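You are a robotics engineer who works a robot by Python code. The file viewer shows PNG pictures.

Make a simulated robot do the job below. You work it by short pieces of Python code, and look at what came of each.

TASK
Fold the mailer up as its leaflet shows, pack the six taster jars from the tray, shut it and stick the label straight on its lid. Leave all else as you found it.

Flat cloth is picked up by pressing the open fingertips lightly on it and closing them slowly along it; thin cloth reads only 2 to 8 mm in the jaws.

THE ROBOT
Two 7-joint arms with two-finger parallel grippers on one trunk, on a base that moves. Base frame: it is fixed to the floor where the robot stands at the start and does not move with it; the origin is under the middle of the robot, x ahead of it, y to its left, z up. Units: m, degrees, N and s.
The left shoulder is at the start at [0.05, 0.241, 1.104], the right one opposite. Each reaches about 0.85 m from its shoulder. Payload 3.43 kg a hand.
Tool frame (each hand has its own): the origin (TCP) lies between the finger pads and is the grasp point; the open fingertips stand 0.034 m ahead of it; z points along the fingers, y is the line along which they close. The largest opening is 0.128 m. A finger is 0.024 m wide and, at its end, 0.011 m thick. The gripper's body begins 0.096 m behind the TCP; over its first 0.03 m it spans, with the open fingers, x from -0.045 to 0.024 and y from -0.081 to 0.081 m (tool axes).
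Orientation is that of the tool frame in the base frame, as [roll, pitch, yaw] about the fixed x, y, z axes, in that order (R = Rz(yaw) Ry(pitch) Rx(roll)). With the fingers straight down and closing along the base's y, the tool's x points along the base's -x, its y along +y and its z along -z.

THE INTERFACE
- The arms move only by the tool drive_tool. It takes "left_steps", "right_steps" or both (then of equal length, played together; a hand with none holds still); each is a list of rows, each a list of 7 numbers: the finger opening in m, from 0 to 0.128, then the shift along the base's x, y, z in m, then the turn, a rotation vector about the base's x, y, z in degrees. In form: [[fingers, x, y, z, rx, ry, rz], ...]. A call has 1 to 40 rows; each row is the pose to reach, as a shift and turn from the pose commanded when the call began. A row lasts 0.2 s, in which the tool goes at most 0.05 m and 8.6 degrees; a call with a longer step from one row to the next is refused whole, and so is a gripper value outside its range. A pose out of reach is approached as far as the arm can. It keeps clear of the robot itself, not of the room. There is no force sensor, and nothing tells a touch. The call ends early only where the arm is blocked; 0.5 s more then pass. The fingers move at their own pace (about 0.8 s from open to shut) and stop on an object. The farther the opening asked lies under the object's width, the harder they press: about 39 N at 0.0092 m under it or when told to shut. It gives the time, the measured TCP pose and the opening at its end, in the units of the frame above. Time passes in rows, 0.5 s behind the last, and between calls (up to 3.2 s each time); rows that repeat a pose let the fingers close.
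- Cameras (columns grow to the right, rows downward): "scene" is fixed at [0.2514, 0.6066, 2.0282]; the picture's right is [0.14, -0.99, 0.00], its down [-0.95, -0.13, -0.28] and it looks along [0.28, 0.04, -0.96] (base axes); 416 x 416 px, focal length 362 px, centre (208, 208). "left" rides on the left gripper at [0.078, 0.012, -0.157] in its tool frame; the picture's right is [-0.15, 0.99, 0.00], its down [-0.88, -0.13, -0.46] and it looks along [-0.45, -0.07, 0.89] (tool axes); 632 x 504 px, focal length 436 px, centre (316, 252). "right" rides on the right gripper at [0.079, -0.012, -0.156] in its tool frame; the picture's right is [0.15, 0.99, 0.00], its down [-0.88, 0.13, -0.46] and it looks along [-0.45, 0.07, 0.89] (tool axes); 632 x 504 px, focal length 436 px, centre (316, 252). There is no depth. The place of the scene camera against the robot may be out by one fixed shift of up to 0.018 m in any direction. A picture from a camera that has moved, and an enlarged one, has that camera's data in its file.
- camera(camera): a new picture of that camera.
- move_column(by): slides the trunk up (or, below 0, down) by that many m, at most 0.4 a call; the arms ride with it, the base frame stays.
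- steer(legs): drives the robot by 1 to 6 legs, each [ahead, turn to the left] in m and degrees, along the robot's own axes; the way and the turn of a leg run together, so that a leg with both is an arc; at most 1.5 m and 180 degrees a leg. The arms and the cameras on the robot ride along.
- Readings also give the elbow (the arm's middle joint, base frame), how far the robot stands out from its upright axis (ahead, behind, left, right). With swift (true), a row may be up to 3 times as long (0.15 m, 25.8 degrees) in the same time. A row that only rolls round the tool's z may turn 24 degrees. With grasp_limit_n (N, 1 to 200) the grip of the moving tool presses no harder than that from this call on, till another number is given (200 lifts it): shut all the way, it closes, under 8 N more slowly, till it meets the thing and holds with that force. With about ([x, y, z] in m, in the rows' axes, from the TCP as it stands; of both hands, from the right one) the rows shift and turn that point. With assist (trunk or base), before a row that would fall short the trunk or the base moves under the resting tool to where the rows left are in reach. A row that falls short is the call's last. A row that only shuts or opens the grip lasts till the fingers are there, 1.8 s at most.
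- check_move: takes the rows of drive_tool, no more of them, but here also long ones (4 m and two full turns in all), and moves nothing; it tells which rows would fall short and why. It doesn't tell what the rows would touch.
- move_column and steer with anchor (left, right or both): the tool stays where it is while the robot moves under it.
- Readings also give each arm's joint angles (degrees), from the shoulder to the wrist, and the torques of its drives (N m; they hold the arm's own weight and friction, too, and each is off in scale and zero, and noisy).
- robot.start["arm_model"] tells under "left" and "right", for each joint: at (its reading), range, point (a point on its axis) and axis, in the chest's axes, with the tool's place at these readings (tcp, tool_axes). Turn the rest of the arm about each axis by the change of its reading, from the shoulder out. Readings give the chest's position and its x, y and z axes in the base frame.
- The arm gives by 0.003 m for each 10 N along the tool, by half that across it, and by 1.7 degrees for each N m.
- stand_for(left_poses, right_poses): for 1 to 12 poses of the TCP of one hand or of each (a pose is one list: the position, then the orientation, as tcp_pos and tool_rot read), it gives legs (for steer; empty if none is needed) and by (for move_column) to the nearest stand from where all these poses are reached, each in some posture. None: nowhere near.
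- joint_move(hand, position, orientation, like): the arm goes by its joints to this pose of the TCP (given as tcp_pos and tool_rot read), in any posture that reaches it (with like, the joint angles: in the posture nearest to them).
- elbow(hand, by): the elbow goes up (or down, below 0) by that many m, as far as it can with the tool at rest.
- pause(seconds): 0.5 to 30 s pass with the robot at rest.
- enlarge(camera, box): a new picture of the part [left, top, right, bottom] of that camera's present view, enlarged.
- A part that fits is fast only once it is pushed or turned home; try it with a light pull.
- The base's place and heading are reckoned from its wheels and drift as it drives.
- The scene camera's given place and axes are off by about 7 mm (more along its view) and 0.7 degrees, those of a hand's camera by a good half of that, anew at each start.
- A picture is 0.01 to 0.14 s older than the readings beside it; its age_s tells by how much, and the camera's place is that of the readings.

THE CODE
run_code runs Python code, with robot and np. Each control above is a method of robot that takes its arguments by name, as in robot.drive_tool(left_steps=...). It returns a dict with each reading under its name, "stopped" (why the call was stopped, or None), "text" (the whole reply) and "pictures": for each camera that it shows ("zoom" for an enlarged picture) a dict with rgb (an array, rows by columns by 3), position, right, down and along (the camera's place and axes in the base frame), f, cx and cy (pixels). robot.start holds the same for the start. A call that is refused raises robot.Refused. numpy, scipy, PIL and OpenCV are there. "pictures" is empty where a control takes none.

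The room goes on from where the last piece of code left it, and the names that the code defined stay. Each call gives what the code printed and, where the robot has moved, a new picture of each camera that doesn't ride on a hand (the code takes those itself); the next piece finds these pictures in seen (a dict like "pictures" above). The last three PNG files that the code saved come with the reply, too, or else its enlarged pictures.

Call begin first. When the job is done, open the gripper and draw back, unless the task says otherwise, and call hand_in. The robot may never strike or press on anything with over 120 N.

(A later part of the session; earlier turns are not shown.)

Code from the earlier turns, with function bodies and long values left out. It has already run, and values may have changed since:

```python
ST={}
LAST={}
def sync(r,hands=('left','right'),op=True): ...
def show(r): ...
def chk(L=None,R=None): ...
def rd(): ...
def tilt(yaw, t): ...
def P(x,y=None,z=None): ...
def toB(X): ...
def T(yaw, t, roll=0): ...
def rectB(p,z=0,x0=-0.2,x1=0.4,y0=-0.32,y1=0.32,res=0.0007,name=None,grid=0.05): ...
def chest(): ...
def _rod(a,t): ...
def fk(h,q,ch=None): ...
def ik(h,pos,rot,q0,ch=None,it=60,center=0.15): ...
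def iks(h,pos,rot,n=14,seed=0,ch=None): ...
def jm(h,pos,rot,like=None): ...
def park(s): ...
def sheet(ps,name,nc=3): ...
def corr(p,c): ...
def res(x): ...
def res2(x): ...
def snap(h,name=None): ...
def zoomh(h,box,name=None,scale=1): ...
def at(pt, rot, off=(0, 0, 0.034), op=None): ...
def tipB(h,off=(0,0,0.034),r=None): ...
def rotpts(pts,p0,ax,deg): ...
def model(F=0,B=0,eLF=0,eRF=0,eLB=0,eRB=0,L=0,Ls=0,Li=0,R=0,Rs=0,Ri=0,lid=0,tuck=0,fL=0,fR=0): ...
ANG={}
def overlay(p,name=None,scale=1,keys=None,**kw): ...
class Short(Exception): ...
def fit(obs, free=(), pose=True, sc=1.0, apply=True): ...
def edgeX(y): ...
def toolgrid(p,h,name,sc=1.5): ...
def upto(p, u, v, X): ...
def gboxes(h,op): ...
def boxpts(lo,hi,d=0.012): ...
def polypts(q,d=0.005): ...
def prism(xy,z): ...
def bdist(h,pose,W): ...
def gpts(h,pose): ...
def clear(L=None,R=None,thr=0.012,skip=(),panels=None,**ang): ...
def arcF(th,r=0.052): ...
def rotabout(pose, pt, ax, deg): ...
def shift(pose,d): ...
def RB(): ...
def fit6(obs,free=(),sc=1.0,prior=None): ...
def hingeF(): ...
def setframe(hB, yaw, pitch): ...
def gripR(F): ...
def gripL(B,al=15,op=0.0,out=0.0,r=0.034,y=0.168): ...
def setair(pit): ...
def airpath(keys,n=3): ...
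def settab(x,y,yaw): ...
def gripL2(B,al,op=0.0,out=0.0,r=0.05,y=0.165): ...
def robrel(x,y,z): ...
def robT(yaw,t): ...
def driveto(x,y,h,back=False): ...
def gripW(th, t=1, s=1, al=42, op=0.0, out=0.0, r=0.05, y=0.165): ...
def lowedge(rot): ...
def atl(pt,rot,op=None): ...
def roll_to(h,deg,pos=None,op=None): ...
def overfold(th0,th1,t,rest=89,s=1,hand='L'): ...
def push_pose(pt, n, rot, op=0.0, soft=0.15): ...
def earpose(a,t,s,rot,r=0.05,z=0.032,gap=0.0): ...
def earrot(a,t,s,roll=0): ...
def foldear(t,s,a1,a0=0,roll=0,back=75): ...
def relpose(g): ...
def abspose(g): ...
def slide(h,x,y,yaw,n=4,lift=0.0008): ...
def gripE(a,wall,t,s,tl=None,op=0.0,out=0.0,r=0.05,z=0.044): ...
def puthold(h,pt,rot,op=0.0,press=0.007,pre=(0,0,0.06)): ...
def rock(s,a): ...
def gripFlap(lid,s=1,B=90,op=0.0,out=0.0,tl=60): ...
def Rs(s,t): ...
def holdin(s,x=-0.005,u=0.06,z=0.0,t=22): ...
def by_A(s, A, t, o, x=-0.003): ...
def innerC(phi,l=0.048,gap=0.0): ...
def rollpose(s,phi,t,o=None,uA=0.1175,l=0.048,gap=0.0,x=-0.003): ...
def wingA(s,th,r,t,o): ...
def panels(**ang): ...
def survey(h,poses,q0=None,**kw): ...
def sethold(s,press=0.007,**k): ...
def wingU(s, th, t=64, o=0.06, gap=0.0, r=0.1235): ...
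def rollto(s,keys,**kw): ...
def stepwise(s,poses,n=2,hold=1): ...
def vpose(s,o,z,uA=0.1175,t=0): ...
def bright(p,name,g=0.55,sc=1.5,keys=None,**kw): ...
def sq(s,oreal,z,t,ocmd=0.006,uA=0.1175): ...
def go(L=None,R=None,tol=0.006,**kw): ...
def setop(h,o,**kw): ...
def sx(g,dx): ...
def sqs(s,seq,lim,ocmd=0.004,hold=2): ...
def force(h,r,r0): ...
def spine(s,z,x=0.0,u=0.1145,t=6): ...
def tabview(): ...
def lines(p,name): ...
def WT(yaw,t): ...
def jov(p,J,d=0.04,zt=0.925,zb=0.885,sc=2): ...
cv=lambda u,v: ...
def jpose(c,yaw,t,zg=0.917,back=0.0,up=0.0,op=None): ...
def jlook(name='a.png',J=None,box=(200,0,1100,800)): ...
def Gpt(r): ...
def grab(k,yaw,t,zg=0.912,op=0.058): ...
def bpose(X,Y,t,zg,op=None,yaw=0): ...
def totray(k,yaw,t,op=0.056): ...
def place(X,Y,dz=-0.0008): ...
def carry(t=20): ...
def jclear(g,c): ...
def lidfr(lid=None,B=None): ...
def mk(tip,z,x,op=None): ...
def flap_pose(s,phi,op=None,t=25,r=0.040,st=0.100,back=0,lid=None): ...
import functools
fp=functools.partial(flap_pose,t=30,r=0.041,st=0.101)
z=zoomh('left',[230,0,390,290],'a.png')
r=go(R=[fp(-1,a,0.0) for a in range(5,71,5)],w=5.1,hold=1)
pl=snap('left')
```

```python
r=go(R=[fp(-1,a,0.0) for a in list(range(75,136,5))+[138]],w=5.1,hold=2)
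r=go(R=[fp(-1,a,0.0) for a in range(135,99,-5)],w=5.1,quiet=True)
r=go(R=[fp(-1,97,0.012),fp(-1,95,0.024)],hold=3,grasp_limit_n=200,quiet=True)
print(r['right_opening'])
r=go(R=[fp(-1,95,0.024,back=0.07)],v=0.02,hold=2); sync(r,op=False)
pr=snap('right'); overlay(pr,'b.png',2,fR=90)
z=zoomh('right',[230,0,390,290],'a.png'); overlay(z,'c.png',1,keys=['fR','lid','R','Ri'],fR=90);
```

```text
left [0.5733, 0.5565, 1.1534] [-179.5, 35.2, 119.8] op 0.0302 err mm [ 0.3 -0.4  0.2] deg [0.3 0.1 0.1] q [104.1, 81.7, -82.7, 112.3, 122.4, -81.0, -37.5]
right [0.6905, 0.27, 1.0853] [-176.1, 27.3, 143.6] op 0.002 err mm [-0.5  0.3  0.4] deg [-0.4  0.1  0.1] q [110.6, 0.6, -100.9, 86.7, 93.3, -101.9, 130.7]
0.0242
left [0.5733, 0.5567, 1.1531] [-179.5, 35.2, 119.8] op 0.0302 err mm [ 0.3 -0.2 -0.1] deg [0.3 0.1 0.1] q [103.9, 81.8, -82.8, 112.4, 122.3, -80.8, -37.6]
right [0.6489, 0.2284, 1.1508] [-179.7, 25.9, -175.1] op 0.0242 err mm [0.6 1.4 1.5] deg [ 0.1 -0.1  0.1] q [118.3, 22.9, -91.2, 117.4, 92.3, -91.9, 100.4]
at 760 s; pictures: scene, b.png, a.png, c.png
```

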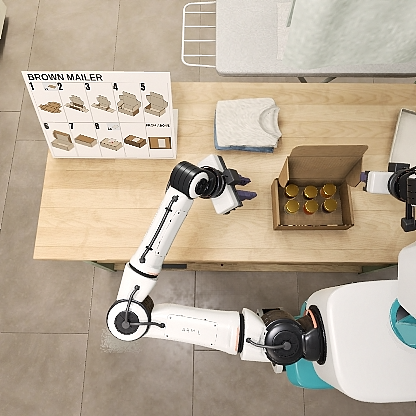

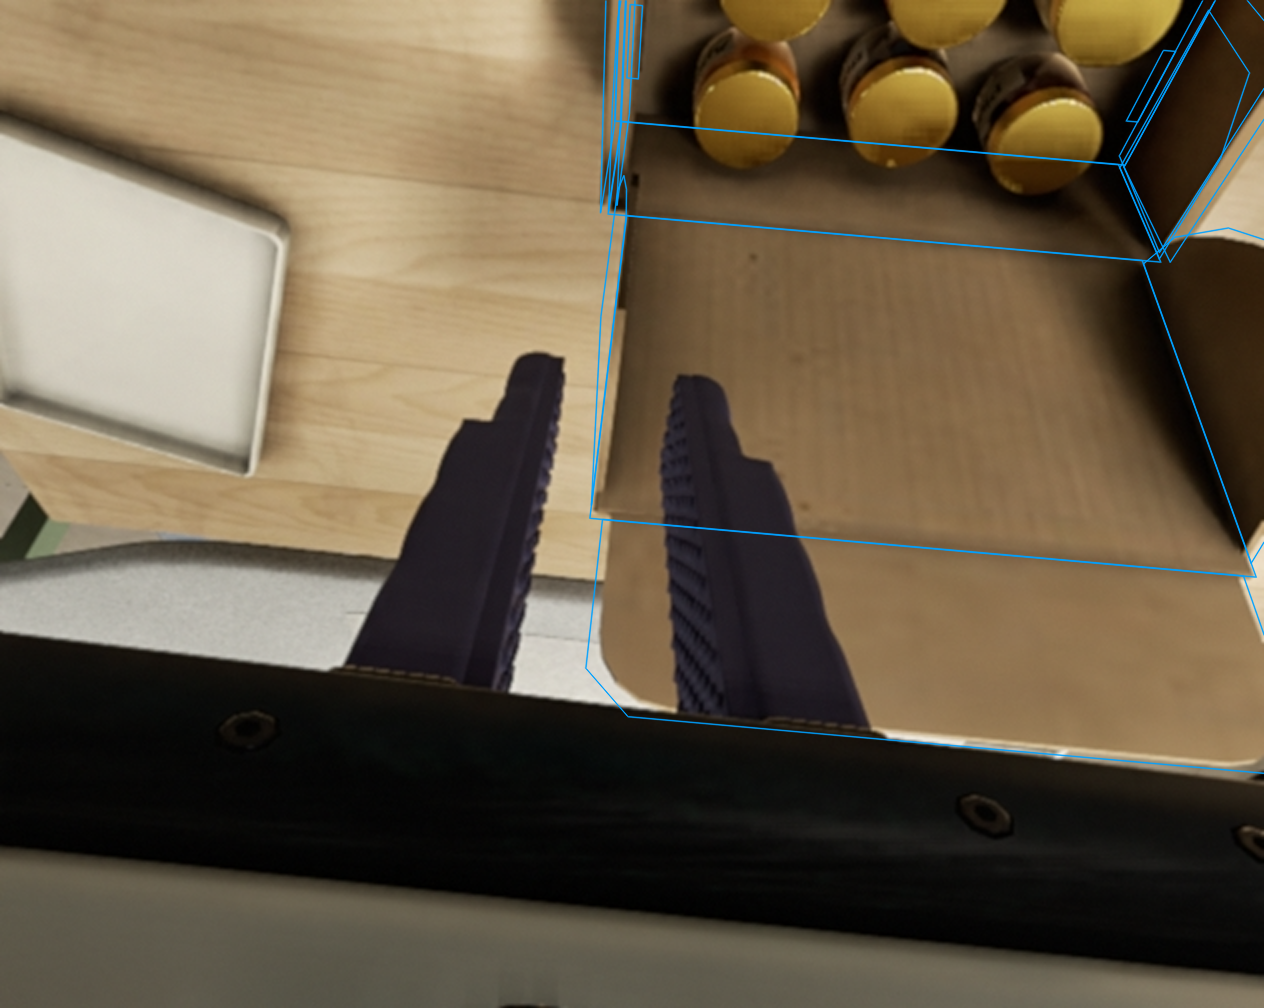

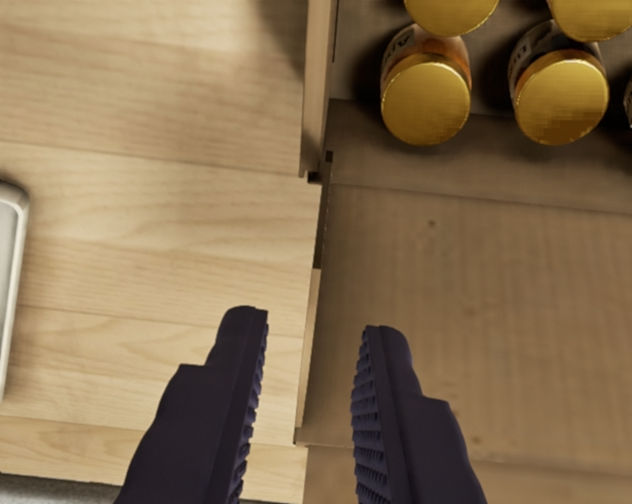

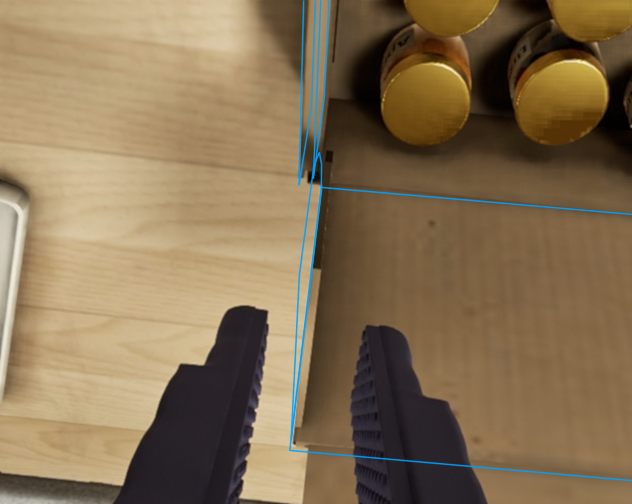

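```python
ANG['fR']=93; ANG['lid']=-3
r=go(R=[(P([0.0,-0.16,0.29]),T(30,25),0.03),(P([0.03,-0.22,0.29]),T(80,35),0.03)],v=0.035,quiet=True)
r=robot.steer(legs=[[-0.12,0]]); LAST['r']=r; sync(r,op=False); print(r['robot x, y, heading'],r['stopped']); show(r)
def tuck_pose(s,th,op=None,a=42,r=0.042,Y=0.066,back=0,lid=None,cam=-1):
    H,u,n=lidfr(lid); y=np.array([0,s,0.]); f=np.radians(th); a=np.radians(a)
    e=u*np.cos(f)+n*np.sin(f); z=-y*np.cos(a)-e*np.sin(a)
    return mk(H+0.146*u+Y*y+e*r-z*back,z,cam*e,op)
for h,s in(('right',-1),('left',1)):
    oth=tuple(ST['left' if h=='right' else 'right'])
    survey(h,[(tuck_pose(s,0,0.03,back=0.06),{'tuck':0},())]+[(tuck_pose(s,a,0.002),{'tuck':a},('tuck',)) for a in(0,30,60,80,95,104)]+[(tuck_pose(s,68,0.024,back=b),{'tuck':68},()) for b in (0,0.06)],other=oth)
```

```text
[0.1204, 0.1807, 11.6] None
left [0.4578, 0.5329, 1.1535] [-179.6, 35.4, 119.8] op 0.0302 err mm [0. 0. 0.] deg [0. 0. 0.] q [103.6, 82.0, -83.0, 112.6, 122.1, -80.4, -37.9]
right [0.5826, 0.0864, 1.1724] [-179.7, 35.4, -90.2] op 0.0302 err mm [0. 0. 0.] deg [0. 0. 0.] q [98.4, 63.2, -75.1, 108.2, 118.5, -79.0, -29.3]
{'tuck': 0} [] [95, 18, -64, 32, 116, -95, -63] 0.0
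{'tuck': 0} [] [89, 16, -61, 40, 112, -89, -60] 0.0
{'tuck': 30} [] [77, 36, -58, 86, 97, -64, -55] 0.0
{'tuck': 60} [] [65, 47, -60, 111, 70, -38, -54] 0.0
{'tuck': 80} [] [51, 49, -58, 116, 40, -23, -52] 0.0
{'tuck': 95} ['r.f+-fR 8', 'r.F+-fR 6'] [37, 45, -51, 114, 20, -11, -54] 0.0
{'tuck': 104} ['r.f+-fR -1', 'r.f--fR 12', 'r.F+-fR 2'] [30, 42, -47, 110, 11, -3, -58] 0.0
{'tuck': 68} ['r.f--tuck 12'] [66, 51, -67, 114, 58, -29, -49] 0.0
{'tuck': 68} [] [66, 62, -65, 123, 65, -27, -52] 0.0
{'tuck': 0} [] [98, 18, -66, 19, 117, -105, -76] 0.015
{'tuck': 0} [] [94, 14, -62, 19, 113, -101, -76] 0.0
{'tuck': 30} [] [75, 41, -53, 80, 105, -71, -70] 0.0
{'tuck': 60} [] [56, 54, -47, 105, 94, -43, -83] 0.0
{'tuck': 80} [] [41, 56, -43, 111, 92, -23, -103] 0.0
{'tuck': 95} ['l.f--fL 8', 'l.F--fL 5'] [19, 39, -19, 108, 95, -29, -136] 0.0
{'tuck': 104} ['l.f+-fL 12', 'l.f--fL -1', 'l.F--fL 2'] [12, 18, -2, 104, 92, -46, -157] 0.0
{'tuck': 68} ['l.f+-tuck 12'] [32, 32, -12, 108, 75, -62, -93] 0.0
{'tuck': 68} [] [27, 41, -5, 114, 84, -63, -93] 0.0
at 764 s; pictures: scene
```

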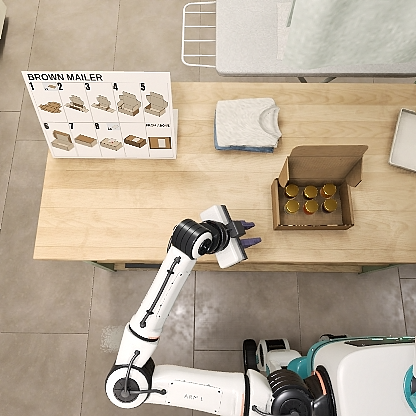

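```python
tp=functools.partial(tuck_pose,a=42,r=0.043,Y=0.052)
survey('right',[(tp(-1,a,0.002),{'tuck':a},('tuck',)) for a in(0,30,60,80,90,100)],other=tuple(ST['left']))
g=tp(-1,0,0.03,back=0.065)
r=go(R=[(P([0.06,-0.18,0.31]),g[1],0.03),g],L=[(P([-0.02,0.22,0.22]),T(-75,45),0.03)],v=0.03,hold=2); sync(r,op=False)
pl=snap('left'); pr=snap('right'); overlay(pl,'a.png',2); overlay(pr,'b.png',2);
```

```text
{'tuck': 0} [] [90, 15, -63, 39, 114, -88, -59] 0.0
{'tuck': 30} [] [79, 35, -61, 86, 97, -62, -54] 0.0
{'tuck': 60} [] [68, 46, -64, 110, 67, -37, -50] 0.0
{'tuck': 80} [] [53, 47, -61, 116, 35, -24, -46] 0.0
{'tuck': 90} ['r.F+-fR 11'] [43, 45, -56, 115, 20, -17, -47] 0.0
{'tuck': 100} ['r.f+-fR 9', 'r.F+-fR 5'] [34, 42, -50, 112, 8, -8, -50] 0.0
left [0.5759, 0.5348, 1.1018] [179.7, 44.7, 114.4] op 0.0302 err mm [-1.9 -1.6 -2.2] deg [ 0.4 -0.1 -0. ] q [92.1, 65.0, -86.2, 86.9, 128.2, -70.6, -59.8]
right [0.7512, 0.2153, 1.2089] [172.8, 47.7, -85.4] op 0.0302 err mm [ 0.1 -0.1  2.5] deg [-0.1  0.1  0.3] q [98.7, 15.4, -72.2, 28.1, 123.4, -94.5, -64.9]
at 768 s; pictures: scene, a.png, b.png
```

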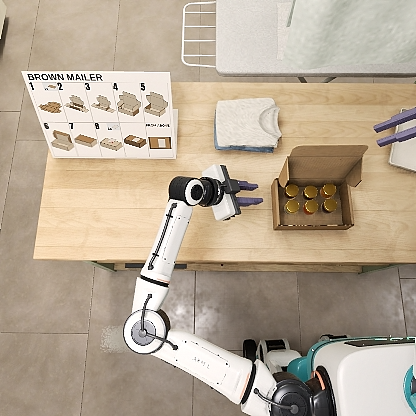

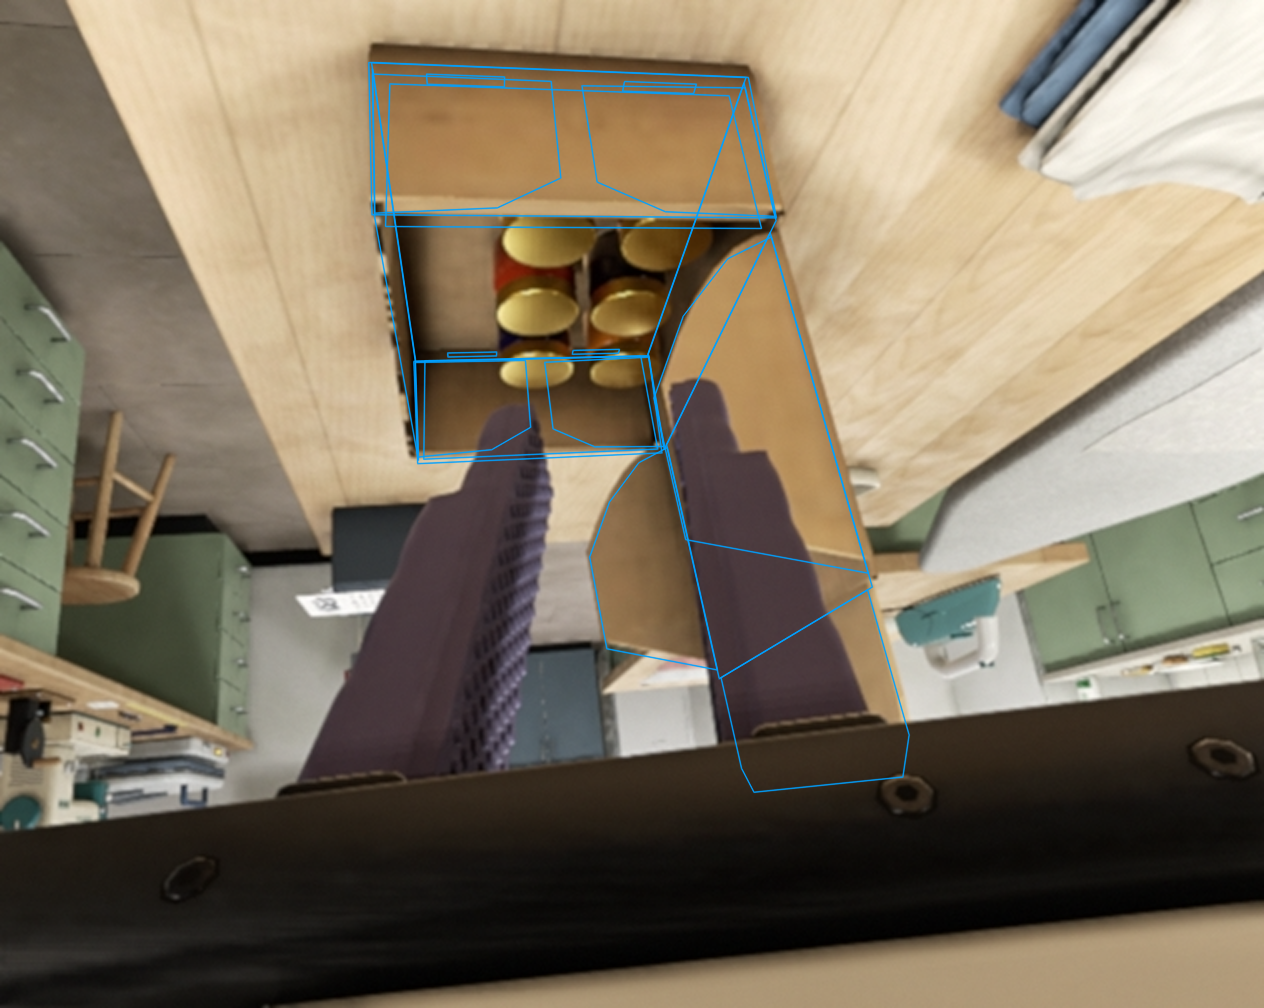

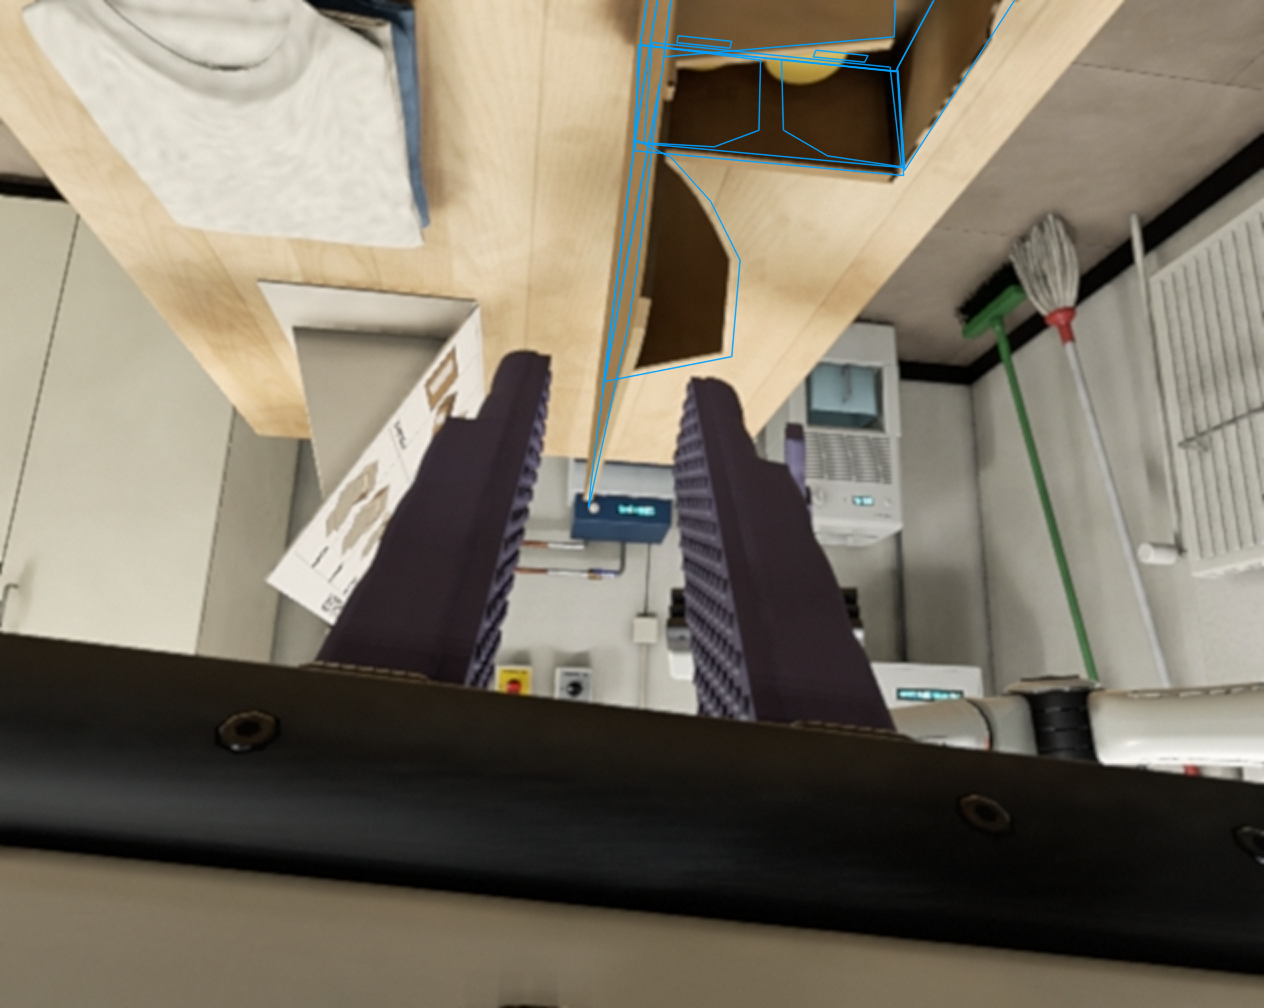

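```python
fit([(pl,(-0.075,0.1173,-0.002),(372,45)),(pl,(0.075,0.1173,-0.002),(748,67)),(pl,(-0.075,0.1173,0.070),(372,197)),(pl,(0.075,0.1173,0.070),(777,203)),
     (pr,(-0.075,0.1173,0.070),(892,181)),(pr,('fL',4),(724,354)),(pl,('fR',4),(606,646)),(pl,('lid',2),(877,576))],free=('lid',),sc=2)
overlay(pl,'a.png',2); overlay(pr,'b.png',2);
```

```text
pose [0.6329 0.3274 0.884 ] 8.94 shift mm [-1.6  4.5] -0.72 {'lid': np.float64(-3.2)} res px [2.3 3.3 3.2 4.9 3.3 3.8 1.1 4.3]
at 768 s; pictures: a.png, b.png
```

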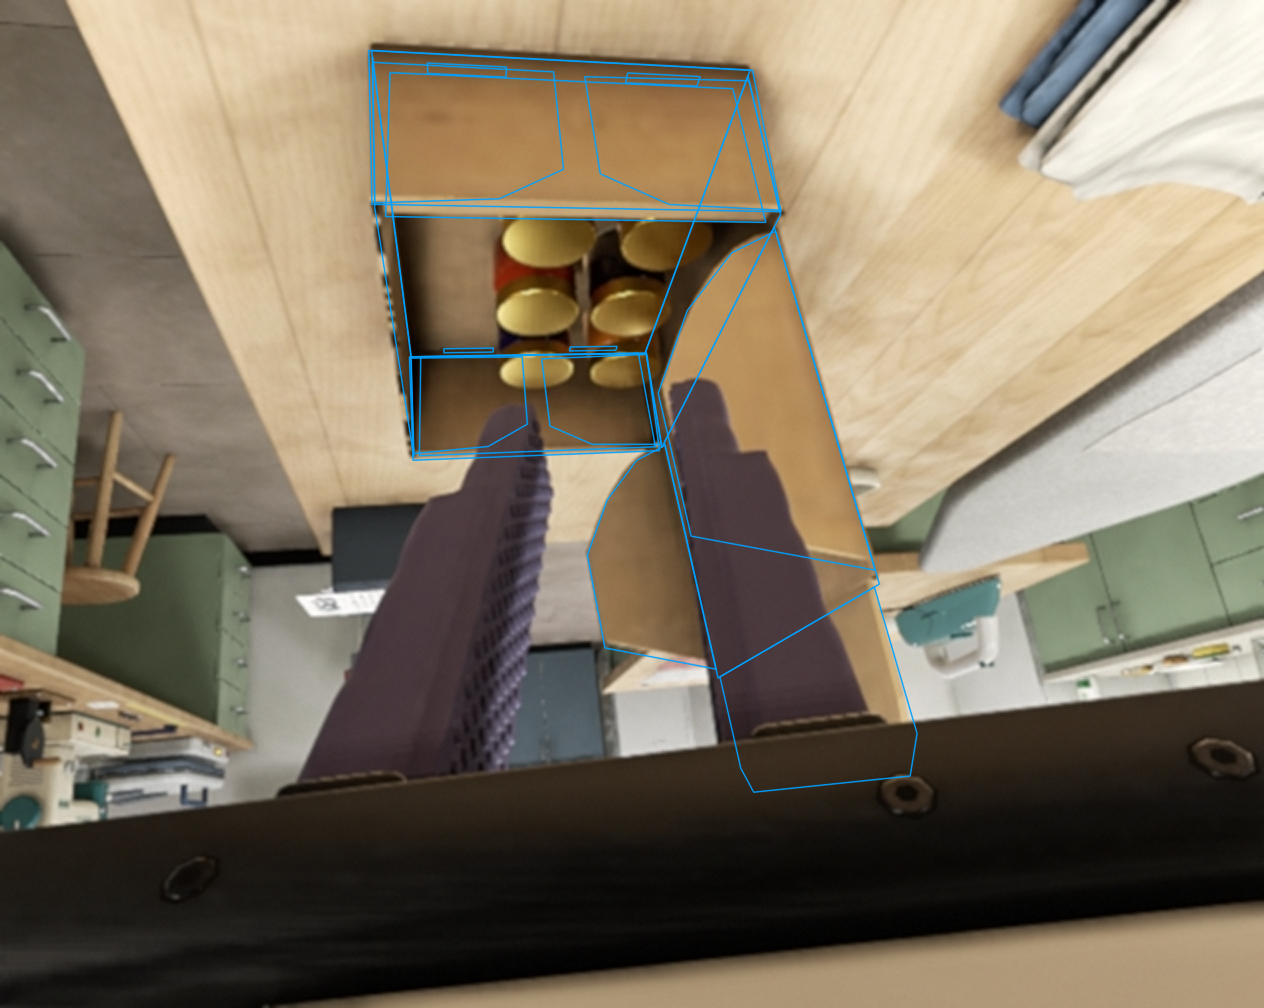

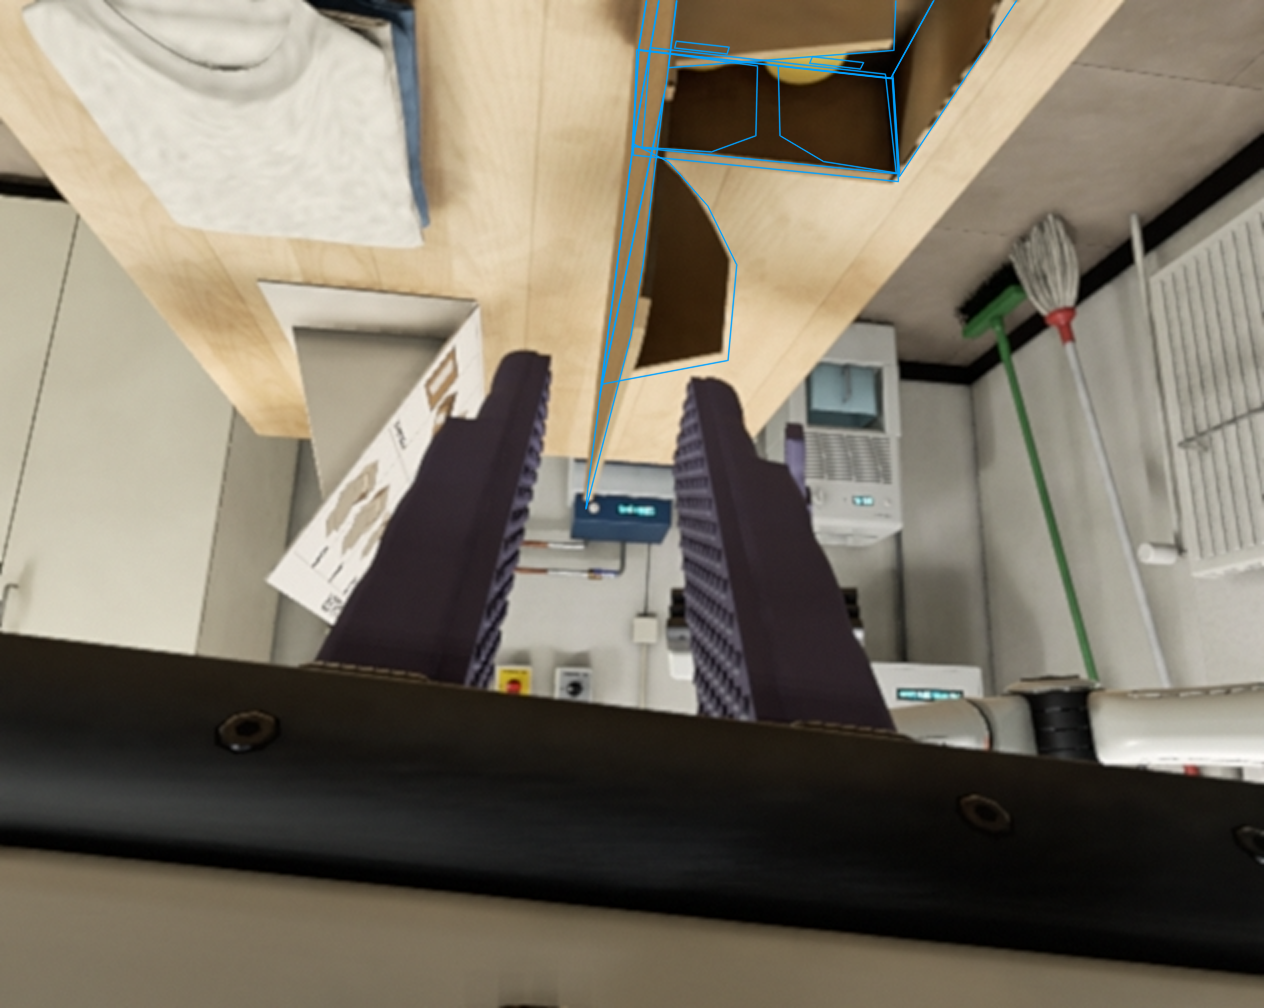

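```python
LL=0.145
def tuck_pose(s,th,op=None,a=42,r=0.043,Y=0.052,back=0,lid=None,cam=-1):
    H,u,n=lidfr(lid); y=np.array([0,s,0.]); f=np.radians(th); a=np.radians(a)
    e=u*np.cos(f)+n*np.sin(f); z=-y*np.cos(a)-e*np.sin(a)
    return mk(H+LL*u+Y*y+e*r-z*back,z,cam*e,op)
tp=tuck_pose
r=go(R=[tp(-1,0,0.024,back=0.04),tp(-1,0,0.024,r=0.041)],v=0.02,hold=1)
pr=snap('right'); overlay(pr,'a.png',2)
r=go(R=[(None,None,0.0)],hold=5,grasp_limit_n=10)
r=go(R=[tp(-1,a,0.0,r=0.041) for a in range(5,56,5)],w=5.1,hold=1)
pl=snap('left'); overlay(pl,'b.png',2,tuck=55);
```

```text
left [0.5758, 0.5346, 1.1017] [179.8, 44.7, 114.4] op 0.0302 err mm [-0.1 -0.2 -0.1] deg [-0.   0.1 -0.1] q [92.1, 65.0, -86.1, 87.0, 128.2, -70.6, -59.8]
right [0.7374, 0.265, 1.1585] [172.8, 47.7, -86.3] op 0.024 err mm [-0.2 -0.6 -1.5] deg [-0.1 -0.1  0.1] q [93.1, 16.3, -74.5, 39.9, 123.5, -83.5, -59.8]
left [0.5758, 0.5347, 1.1017] [179.8, 44.8, 114.4] op 0.0302 err mm [-0.1 -0.1 -0.1] deg [-0.1  0.  -0.1] q [92.1, 65.0, -86.1, 87.0, 128.2, -70.6, -59.8]
right [0.7376, 0.2653, 1.1583] [172.8, 47.6, -86.5] op 0.0025 err mm [ 0.  -0.3 -1.7] deg [-0.2 -0.1 -0.1] q [93.1, 16.4, -74.5, 40.2, 123.5, -83.2, -59.5]
left [0.5755, 0.5345, 1.1019] [179.8, 44.8, 114.4] op 0.0302 err mm [-0.4 -0.3  0.1] deg [-0.1  0.  -0.1] q [92.1, 65.0, -86.1, 87.0, 128.2, -70.6, -59.8]
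right [0.6846, 0.257, 1.1382] [-119.2, 28.8, -40.8] op 0.0028 err mm [ 0.7 -0.2  0.9] deg [ 0.2  0.2 -0.2] q [84.6, 47.0, -82.1, 107.5, 74.7, -31.1, -43.6]
at 774 s; pictures: scene, a.png, b.png
```

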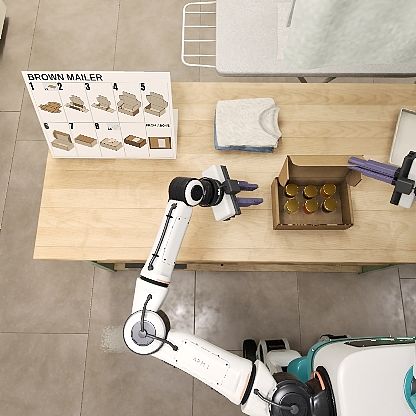

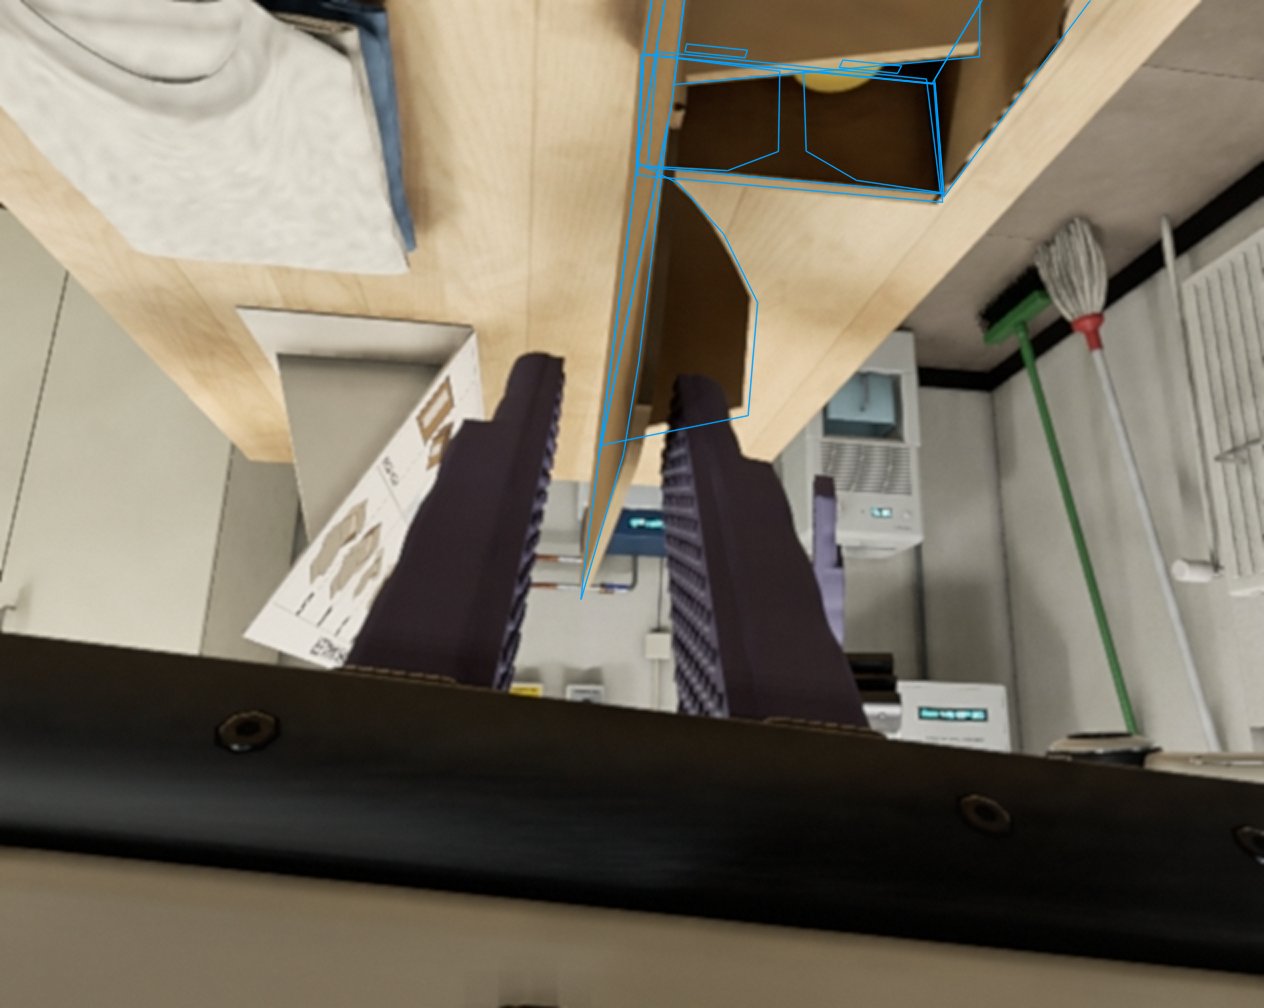

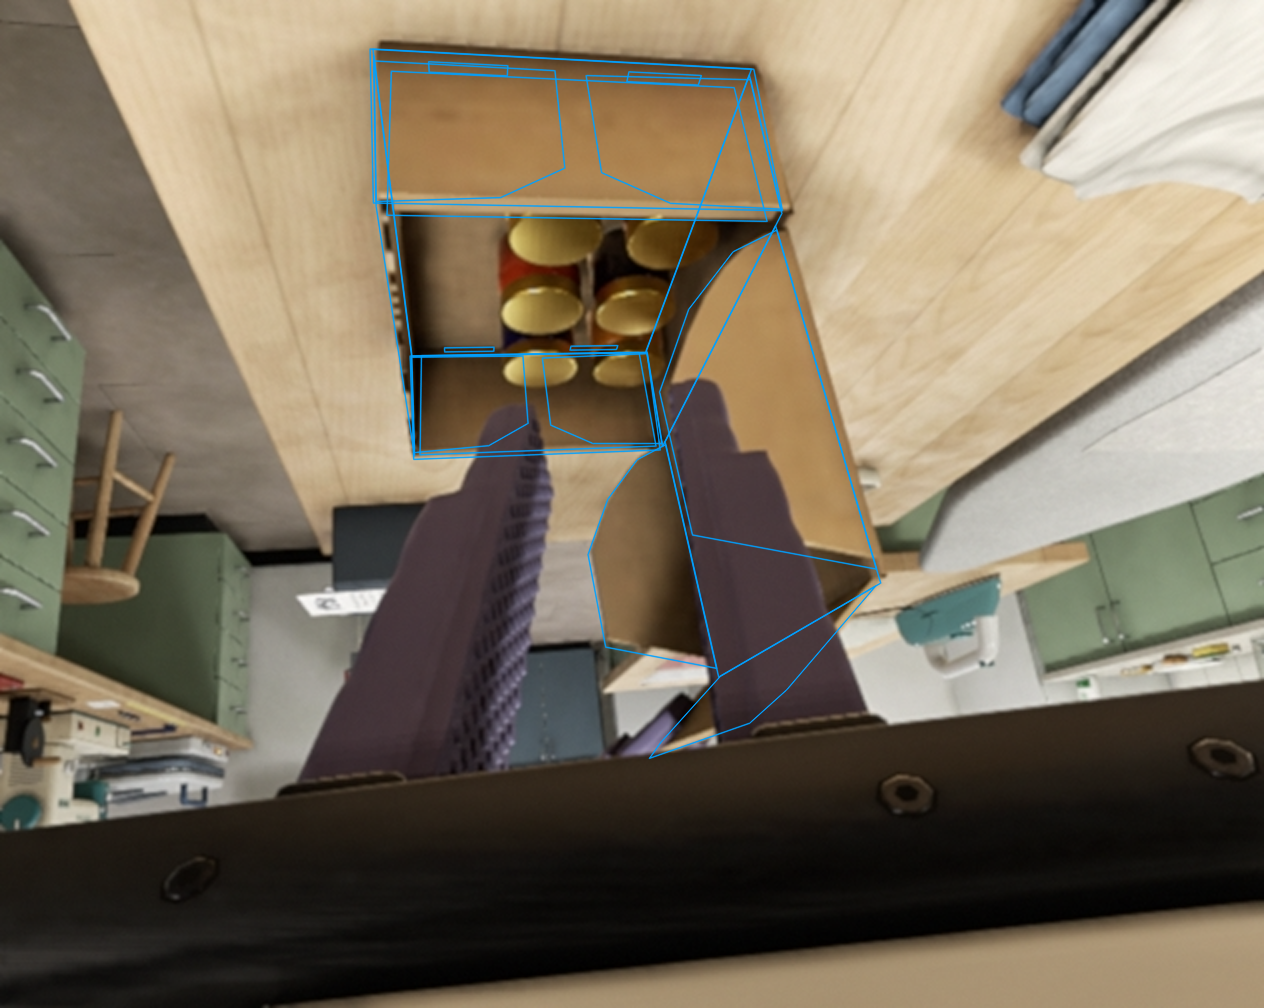

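```python
r=go(R=[tp(-1,a,0.0,r=0.041) for a in range(60,101,5)],w=5.1,hold=2)
pl=snap('left'); overlay(pl,'a.png',2,tuck=100)
r=go(R=[tp(-1,a,0.0,r=0.041) for a in range(95,69,-5)],w=5.1,quiet=True)
r=go(R=[tp(-1,68,0.012),tp(-1,66,0.026)],hold=3,grasp_limit_n=200,quiet=True); print(r['right_opening'])
r=go(R=[tp(-1,66,0.026,back=0.07)],v=0.02,hold=2); sync(r,op=False)
pl=snap('left'); overlay(pl,'b.png',2,tuck=66); pr=snap('right'); overlay(pr,'c.png',2,tuck=66);
```

```text
left [0.5756, 0.5347, 1.1018] [179.8, 44.8, 114.4] op 0.0302 err mm [-0.3 -0.1  0. ] deg [-0.1  0.  -0.1] q [92.1, 65.0, -86.1, 87.0, 128.2, -70.6, -59.8]
right [0.6698, 0.2542, 1.0906] [-86.5, -3.9, -33.3] op 0.0027 err mm [ 0.3 -0.7 -0.2] deg [ 0.  -0.1 -0.1] q [35.9, 41.6, -53.2, 111.3, -6.8, -9.7, -34.7]
0.0264
left [0.5759, 0.5349, 1.1014] [179.8, 44.8, 114.4] op 0.0302 err mm [ 0.   0.1 -0.4] deg [-0.1  0.  -0.1] q [92.4, 65.0, -86.5, 87.0, 128.3, -70.6, -59.8]
right [0.6451, 0.1974, 1.1493] [-109.8, 21.2, -36.8] op 0.0264 err mm [ 2.2 -0.7 -1.6] deg [ 0.4 -0.1 -0.1] q [85.2, 62.7, -86.1, 123.7, 57.4, -22.5, -35.3]
at 781 s; pictures: scene, a.png, b.png, c.png
```

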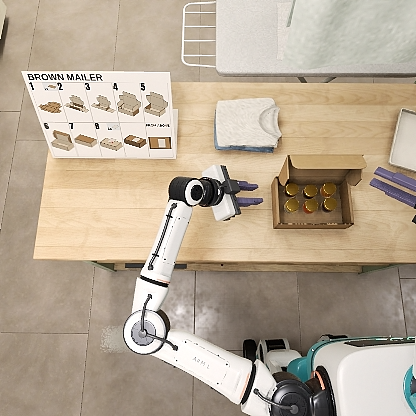

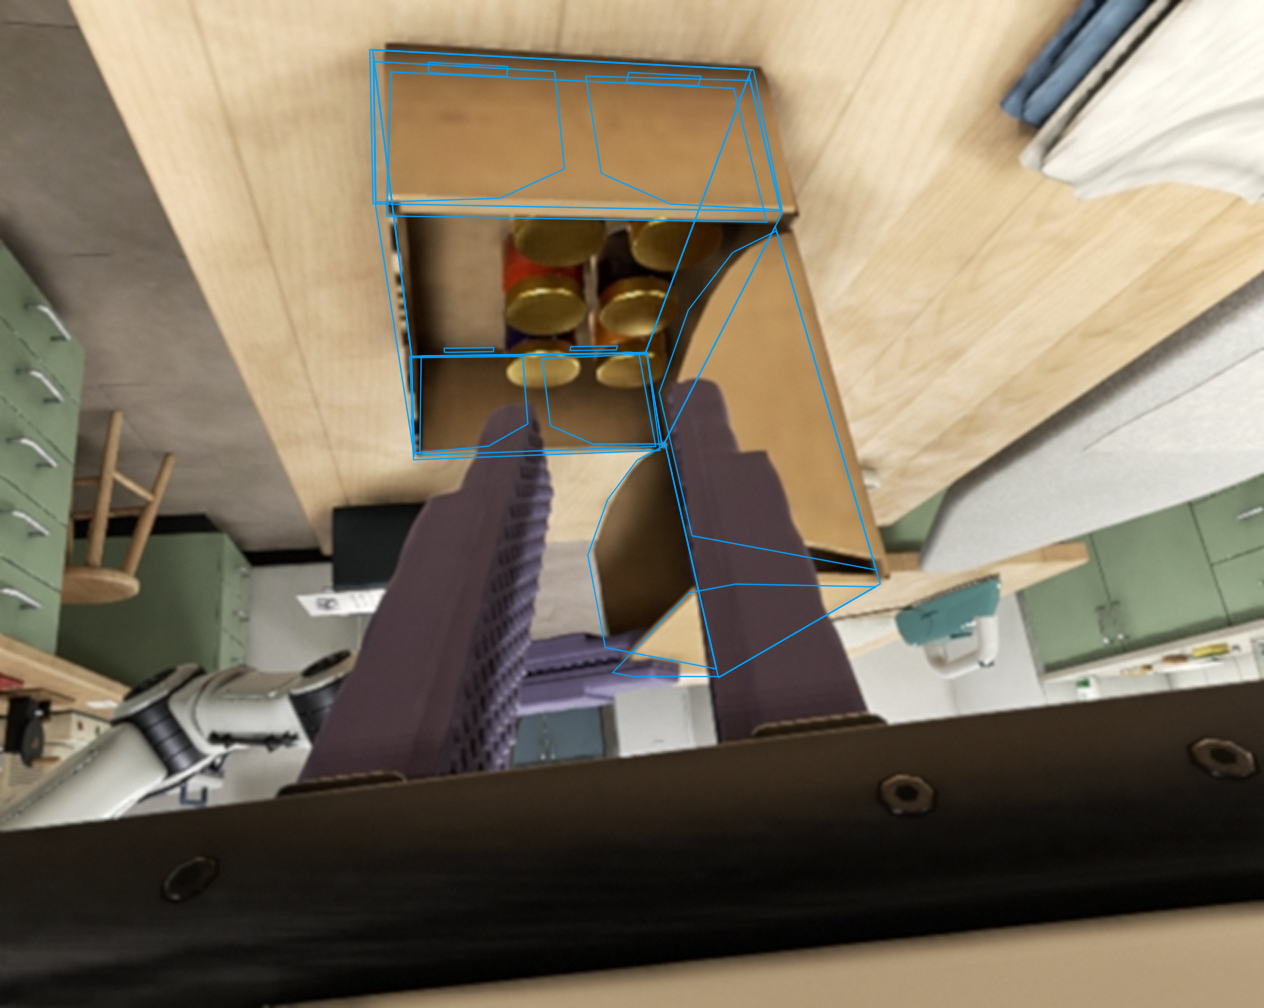

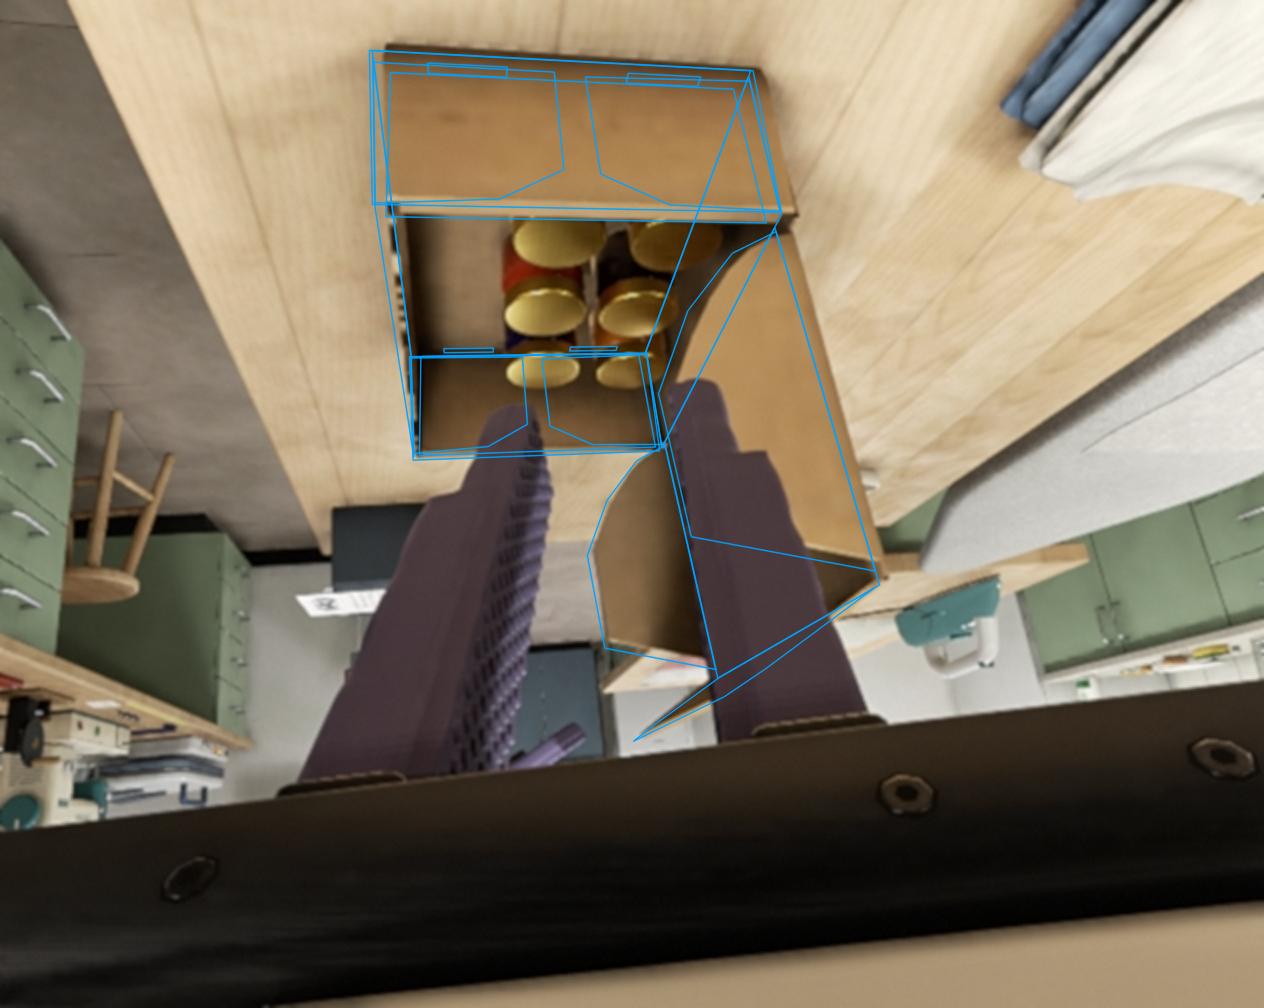

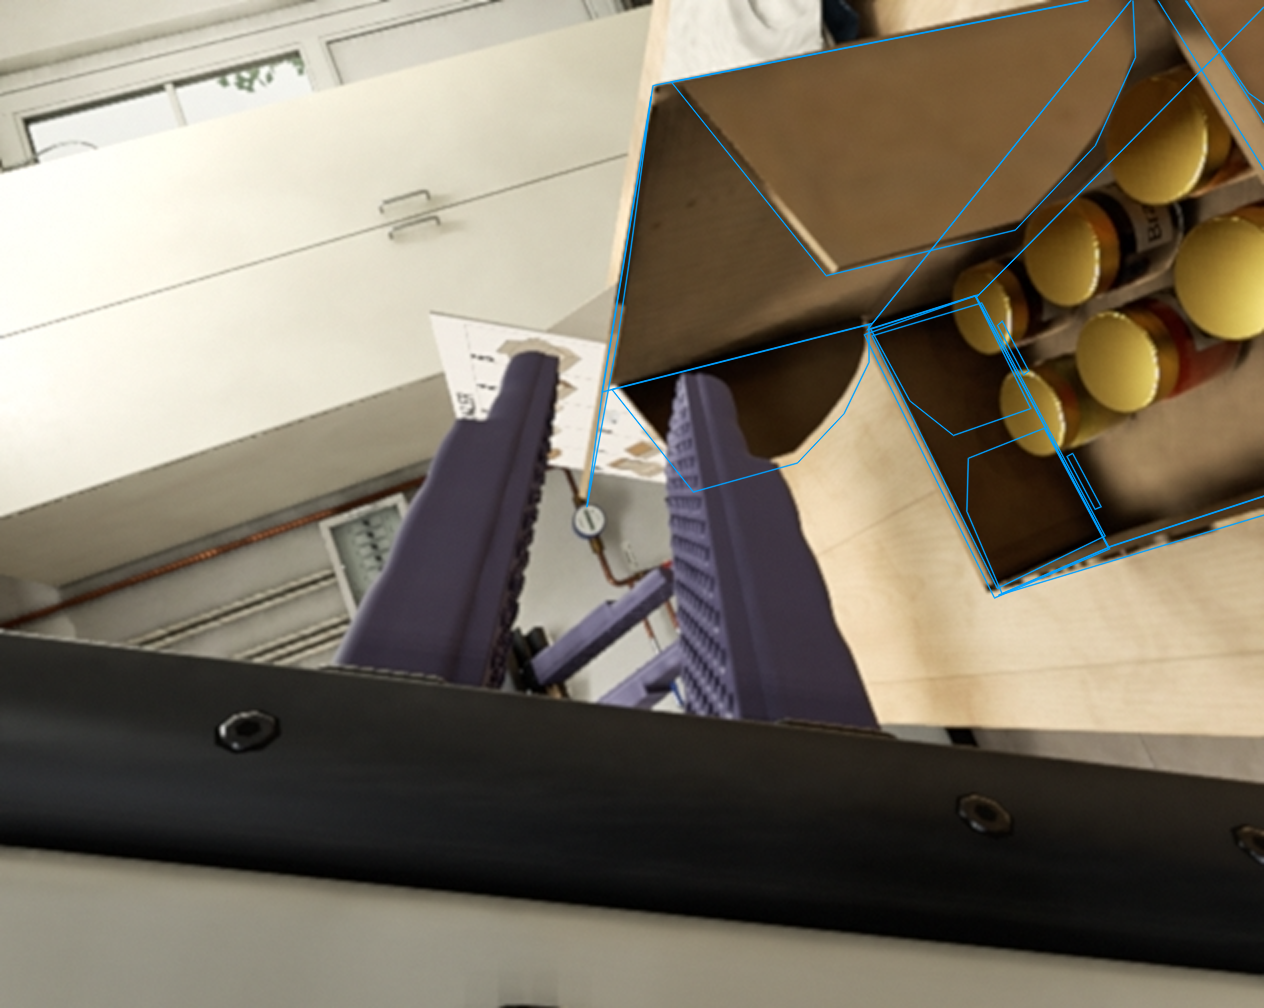

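```python
ANG['tuck']=66
fit([(pl,(-0.075,0.1173,-0.002),(387,45)),(pl,(0.075,0.1173,-0.002),(761,67)),(pl,(-0.075,0.1173,0.070),(389,197)),(pl,(0.075,0.1173,0.070),(793,203)),
     (pr,(-0.075,0.1173,0.070),(988,592)),(pr,('fR',4),(834,268)),(pl,('fR',4),(610,640)),(pl,('lid',2),(886,576)),(pr,('lid',1),(655,88))],free=('lid',),sc=2)
def al2lid(al): return 180-al-ANG['B']
def touch(p,m,rot,gap=0.0,op=0.0):
    Rb=RB().inv()*rot
    h=max(-(Rb.apply([a,b,0])@m) for a in(-.0105,.0105) for b in(-.0105,.0105))
    return at(p+m*(h+0.001+gap),rot,op=op)
RR=lambda:T(35,35); RL=lambda:T(-55,25)
def on_tuck(al,th,gap=0,r=0.032,Y=-0.025):
    H,u,n=lidfr(al2lid(al)); f=np.radians(th); e=u*np.cos(f)+n*np.sin(f); m=u*np.sin(f)-n*np.cos(f)
    return touch(H+LL*u+e*r+[0,Y,0],m,RR(),gap)
def on_lid(al,gap=0,s=0.105,Y=0.05):
    H,u,n=lidfr(al2lid(al)); return touch(H+s*u+[0,Y,0],-n,RL(),gap)
A=lambda al,th:{'lid':al2lid(al),'tuck':th}
survey('right',[(on_tuck(95,66,0.03),A(95,66),())]+[(on_tuck(a,t),A(a,t),()) for a,t in[(95,66),(70,70),(45,75)]],other=tuple(ST['left']))
for a,t in[(45,75),(36,105),(20,103)]:
    survey('right',[(on_tuck(a,t),A(a,t),())],other=on_lid(a)); survey('left',[(on_lid(a),A(a,t),())],other=on_tuck(a,t))
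survey('left',[(on_lid(0),A(0,90),())],other=tuple(ST['right']))
```

```text
pose [0.6379 0.3289 0.884 ] 9.0 shift mm [5.  1.5] 0.06 {'lid': np.float64(-1.3)} res px [2.7 3.5 2.9 4.1 1.5 2.9 2.7 5.1 2.3]
{'tuck': 66} [] [98, 18, -76, 80, 77, -77, 31] 0.0
{'tuck': 66} ['r.f+-tuck -0', 'r.f--tuck 4'] [98, 20, -81, 86, 77, -74, 36] 0.0
{'tuck': 70} ['r.f+-tuck -0', 'r.f--tuck 0'] [99, 25, -85, 105, 74, -74, 51] 0.0
{'tuck': 75} ['r.f+-tuck 3', 'r.f--tuck 1'] [96, 26, -89, 117, 65, -73, 63] 0.0
{'tuck': 75} ['l.f+-lid 7', 'l.f--lid 1', 'r.f+-tuck 3', 'r.f--tuck 1'] [86, 25, -79, 117, 61, -81, 59] 0.0
{'tuck': 75} ['l.f+-lid 7', 'l.f--lid 1', 'r.f+-tuck 3', 'r.f--tuck 1'] [96, 39, -89, 94, 96, -69, -3] 0.0
{'tuck': 105} ['l.f+-lid 6', 'l.f--lid 1', 'r.f+-tuck 6', 'r.f--tuck 0'] [79, 25, -79, 119, 55, -82, 59] 0.0
{'tuck': 105} ['l.f+-lid 6', 'l.f--lid 1', 'r.f+-tuck 6', 'r.f--tuck 0'] [95, 41, -90, 97, 95, -68, -1] 0.0
{'tuck': 103} ['l.f+-lid 4', 'l.f--lid 1', 'r.f+-tuck 6', 'r.f--tuck 0'] [71, 25, -79, 121, 46, -82, 60] 0.0
{'tuck': 103} ['l.f+-lid 4', 'l.f--lid 1', 'r.f+-tuck 6', 'r.f--tuck 0'] [92, 43, -91, 102, 91, -65, 2] 0.0
{'tuck': 90} ['l.f+-lid 1', 'l.f--lid 1'] [87, 44, -92, 105, 86, -62, 3] 0.0
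at 781 s; pictures: none, as the robot has not moved
```

```python
al0=180-ANG['B']-ANG['lid']; print(al0)
r=go(R=[(P([-0.01,-0.10,0.31]),RR(),0.0),on_tuck(al0,66,0.025)],L=[(P([-0.03,0.21,0.19]),T(-80,45),0.0)],v=0.03,hold=2,quiet=True); sync(r,op=False); print(r['right_opening'],r['left_opening'])
r=go(R=[on_tuck(al0,66,0.004)],v=0.01,quiet=True)
r=go(R=[on_tuck(a,np.interp(a,[45,93],[75,67])) for a in np.arange(92,61,-3)],v=0.01,hold=1)
pl=snap('left'); overlay(pl,'a.png',2,**A(62,72)); pr=snap('right'); overlay(pr,'b.png',2,**A(62,72));
```

```text
93.0
0.0 0.0002
left [0.5765, 0.5326, 1.0754] [-180.0, 45.1, 109.3] op 0.0002 err mm [-0.2  0.1  0. ] deg [0. 0. 0.] q [88.4, 62.7, -86.0, 83.0, 130.0, -72.5, -67.7]
right [0.6052, 0.2862, 1.1099] [179.7, 34.9, -136.1] op 0.0 err mm [ 1.9 -0.6  1.1] deg [0.1 0.2 0.1] q [91.2, 25.3, -78.0, 109.4, 68.0, -79.4, 52.1]
at 788 s; pictures: scene, a.png, b.png
```

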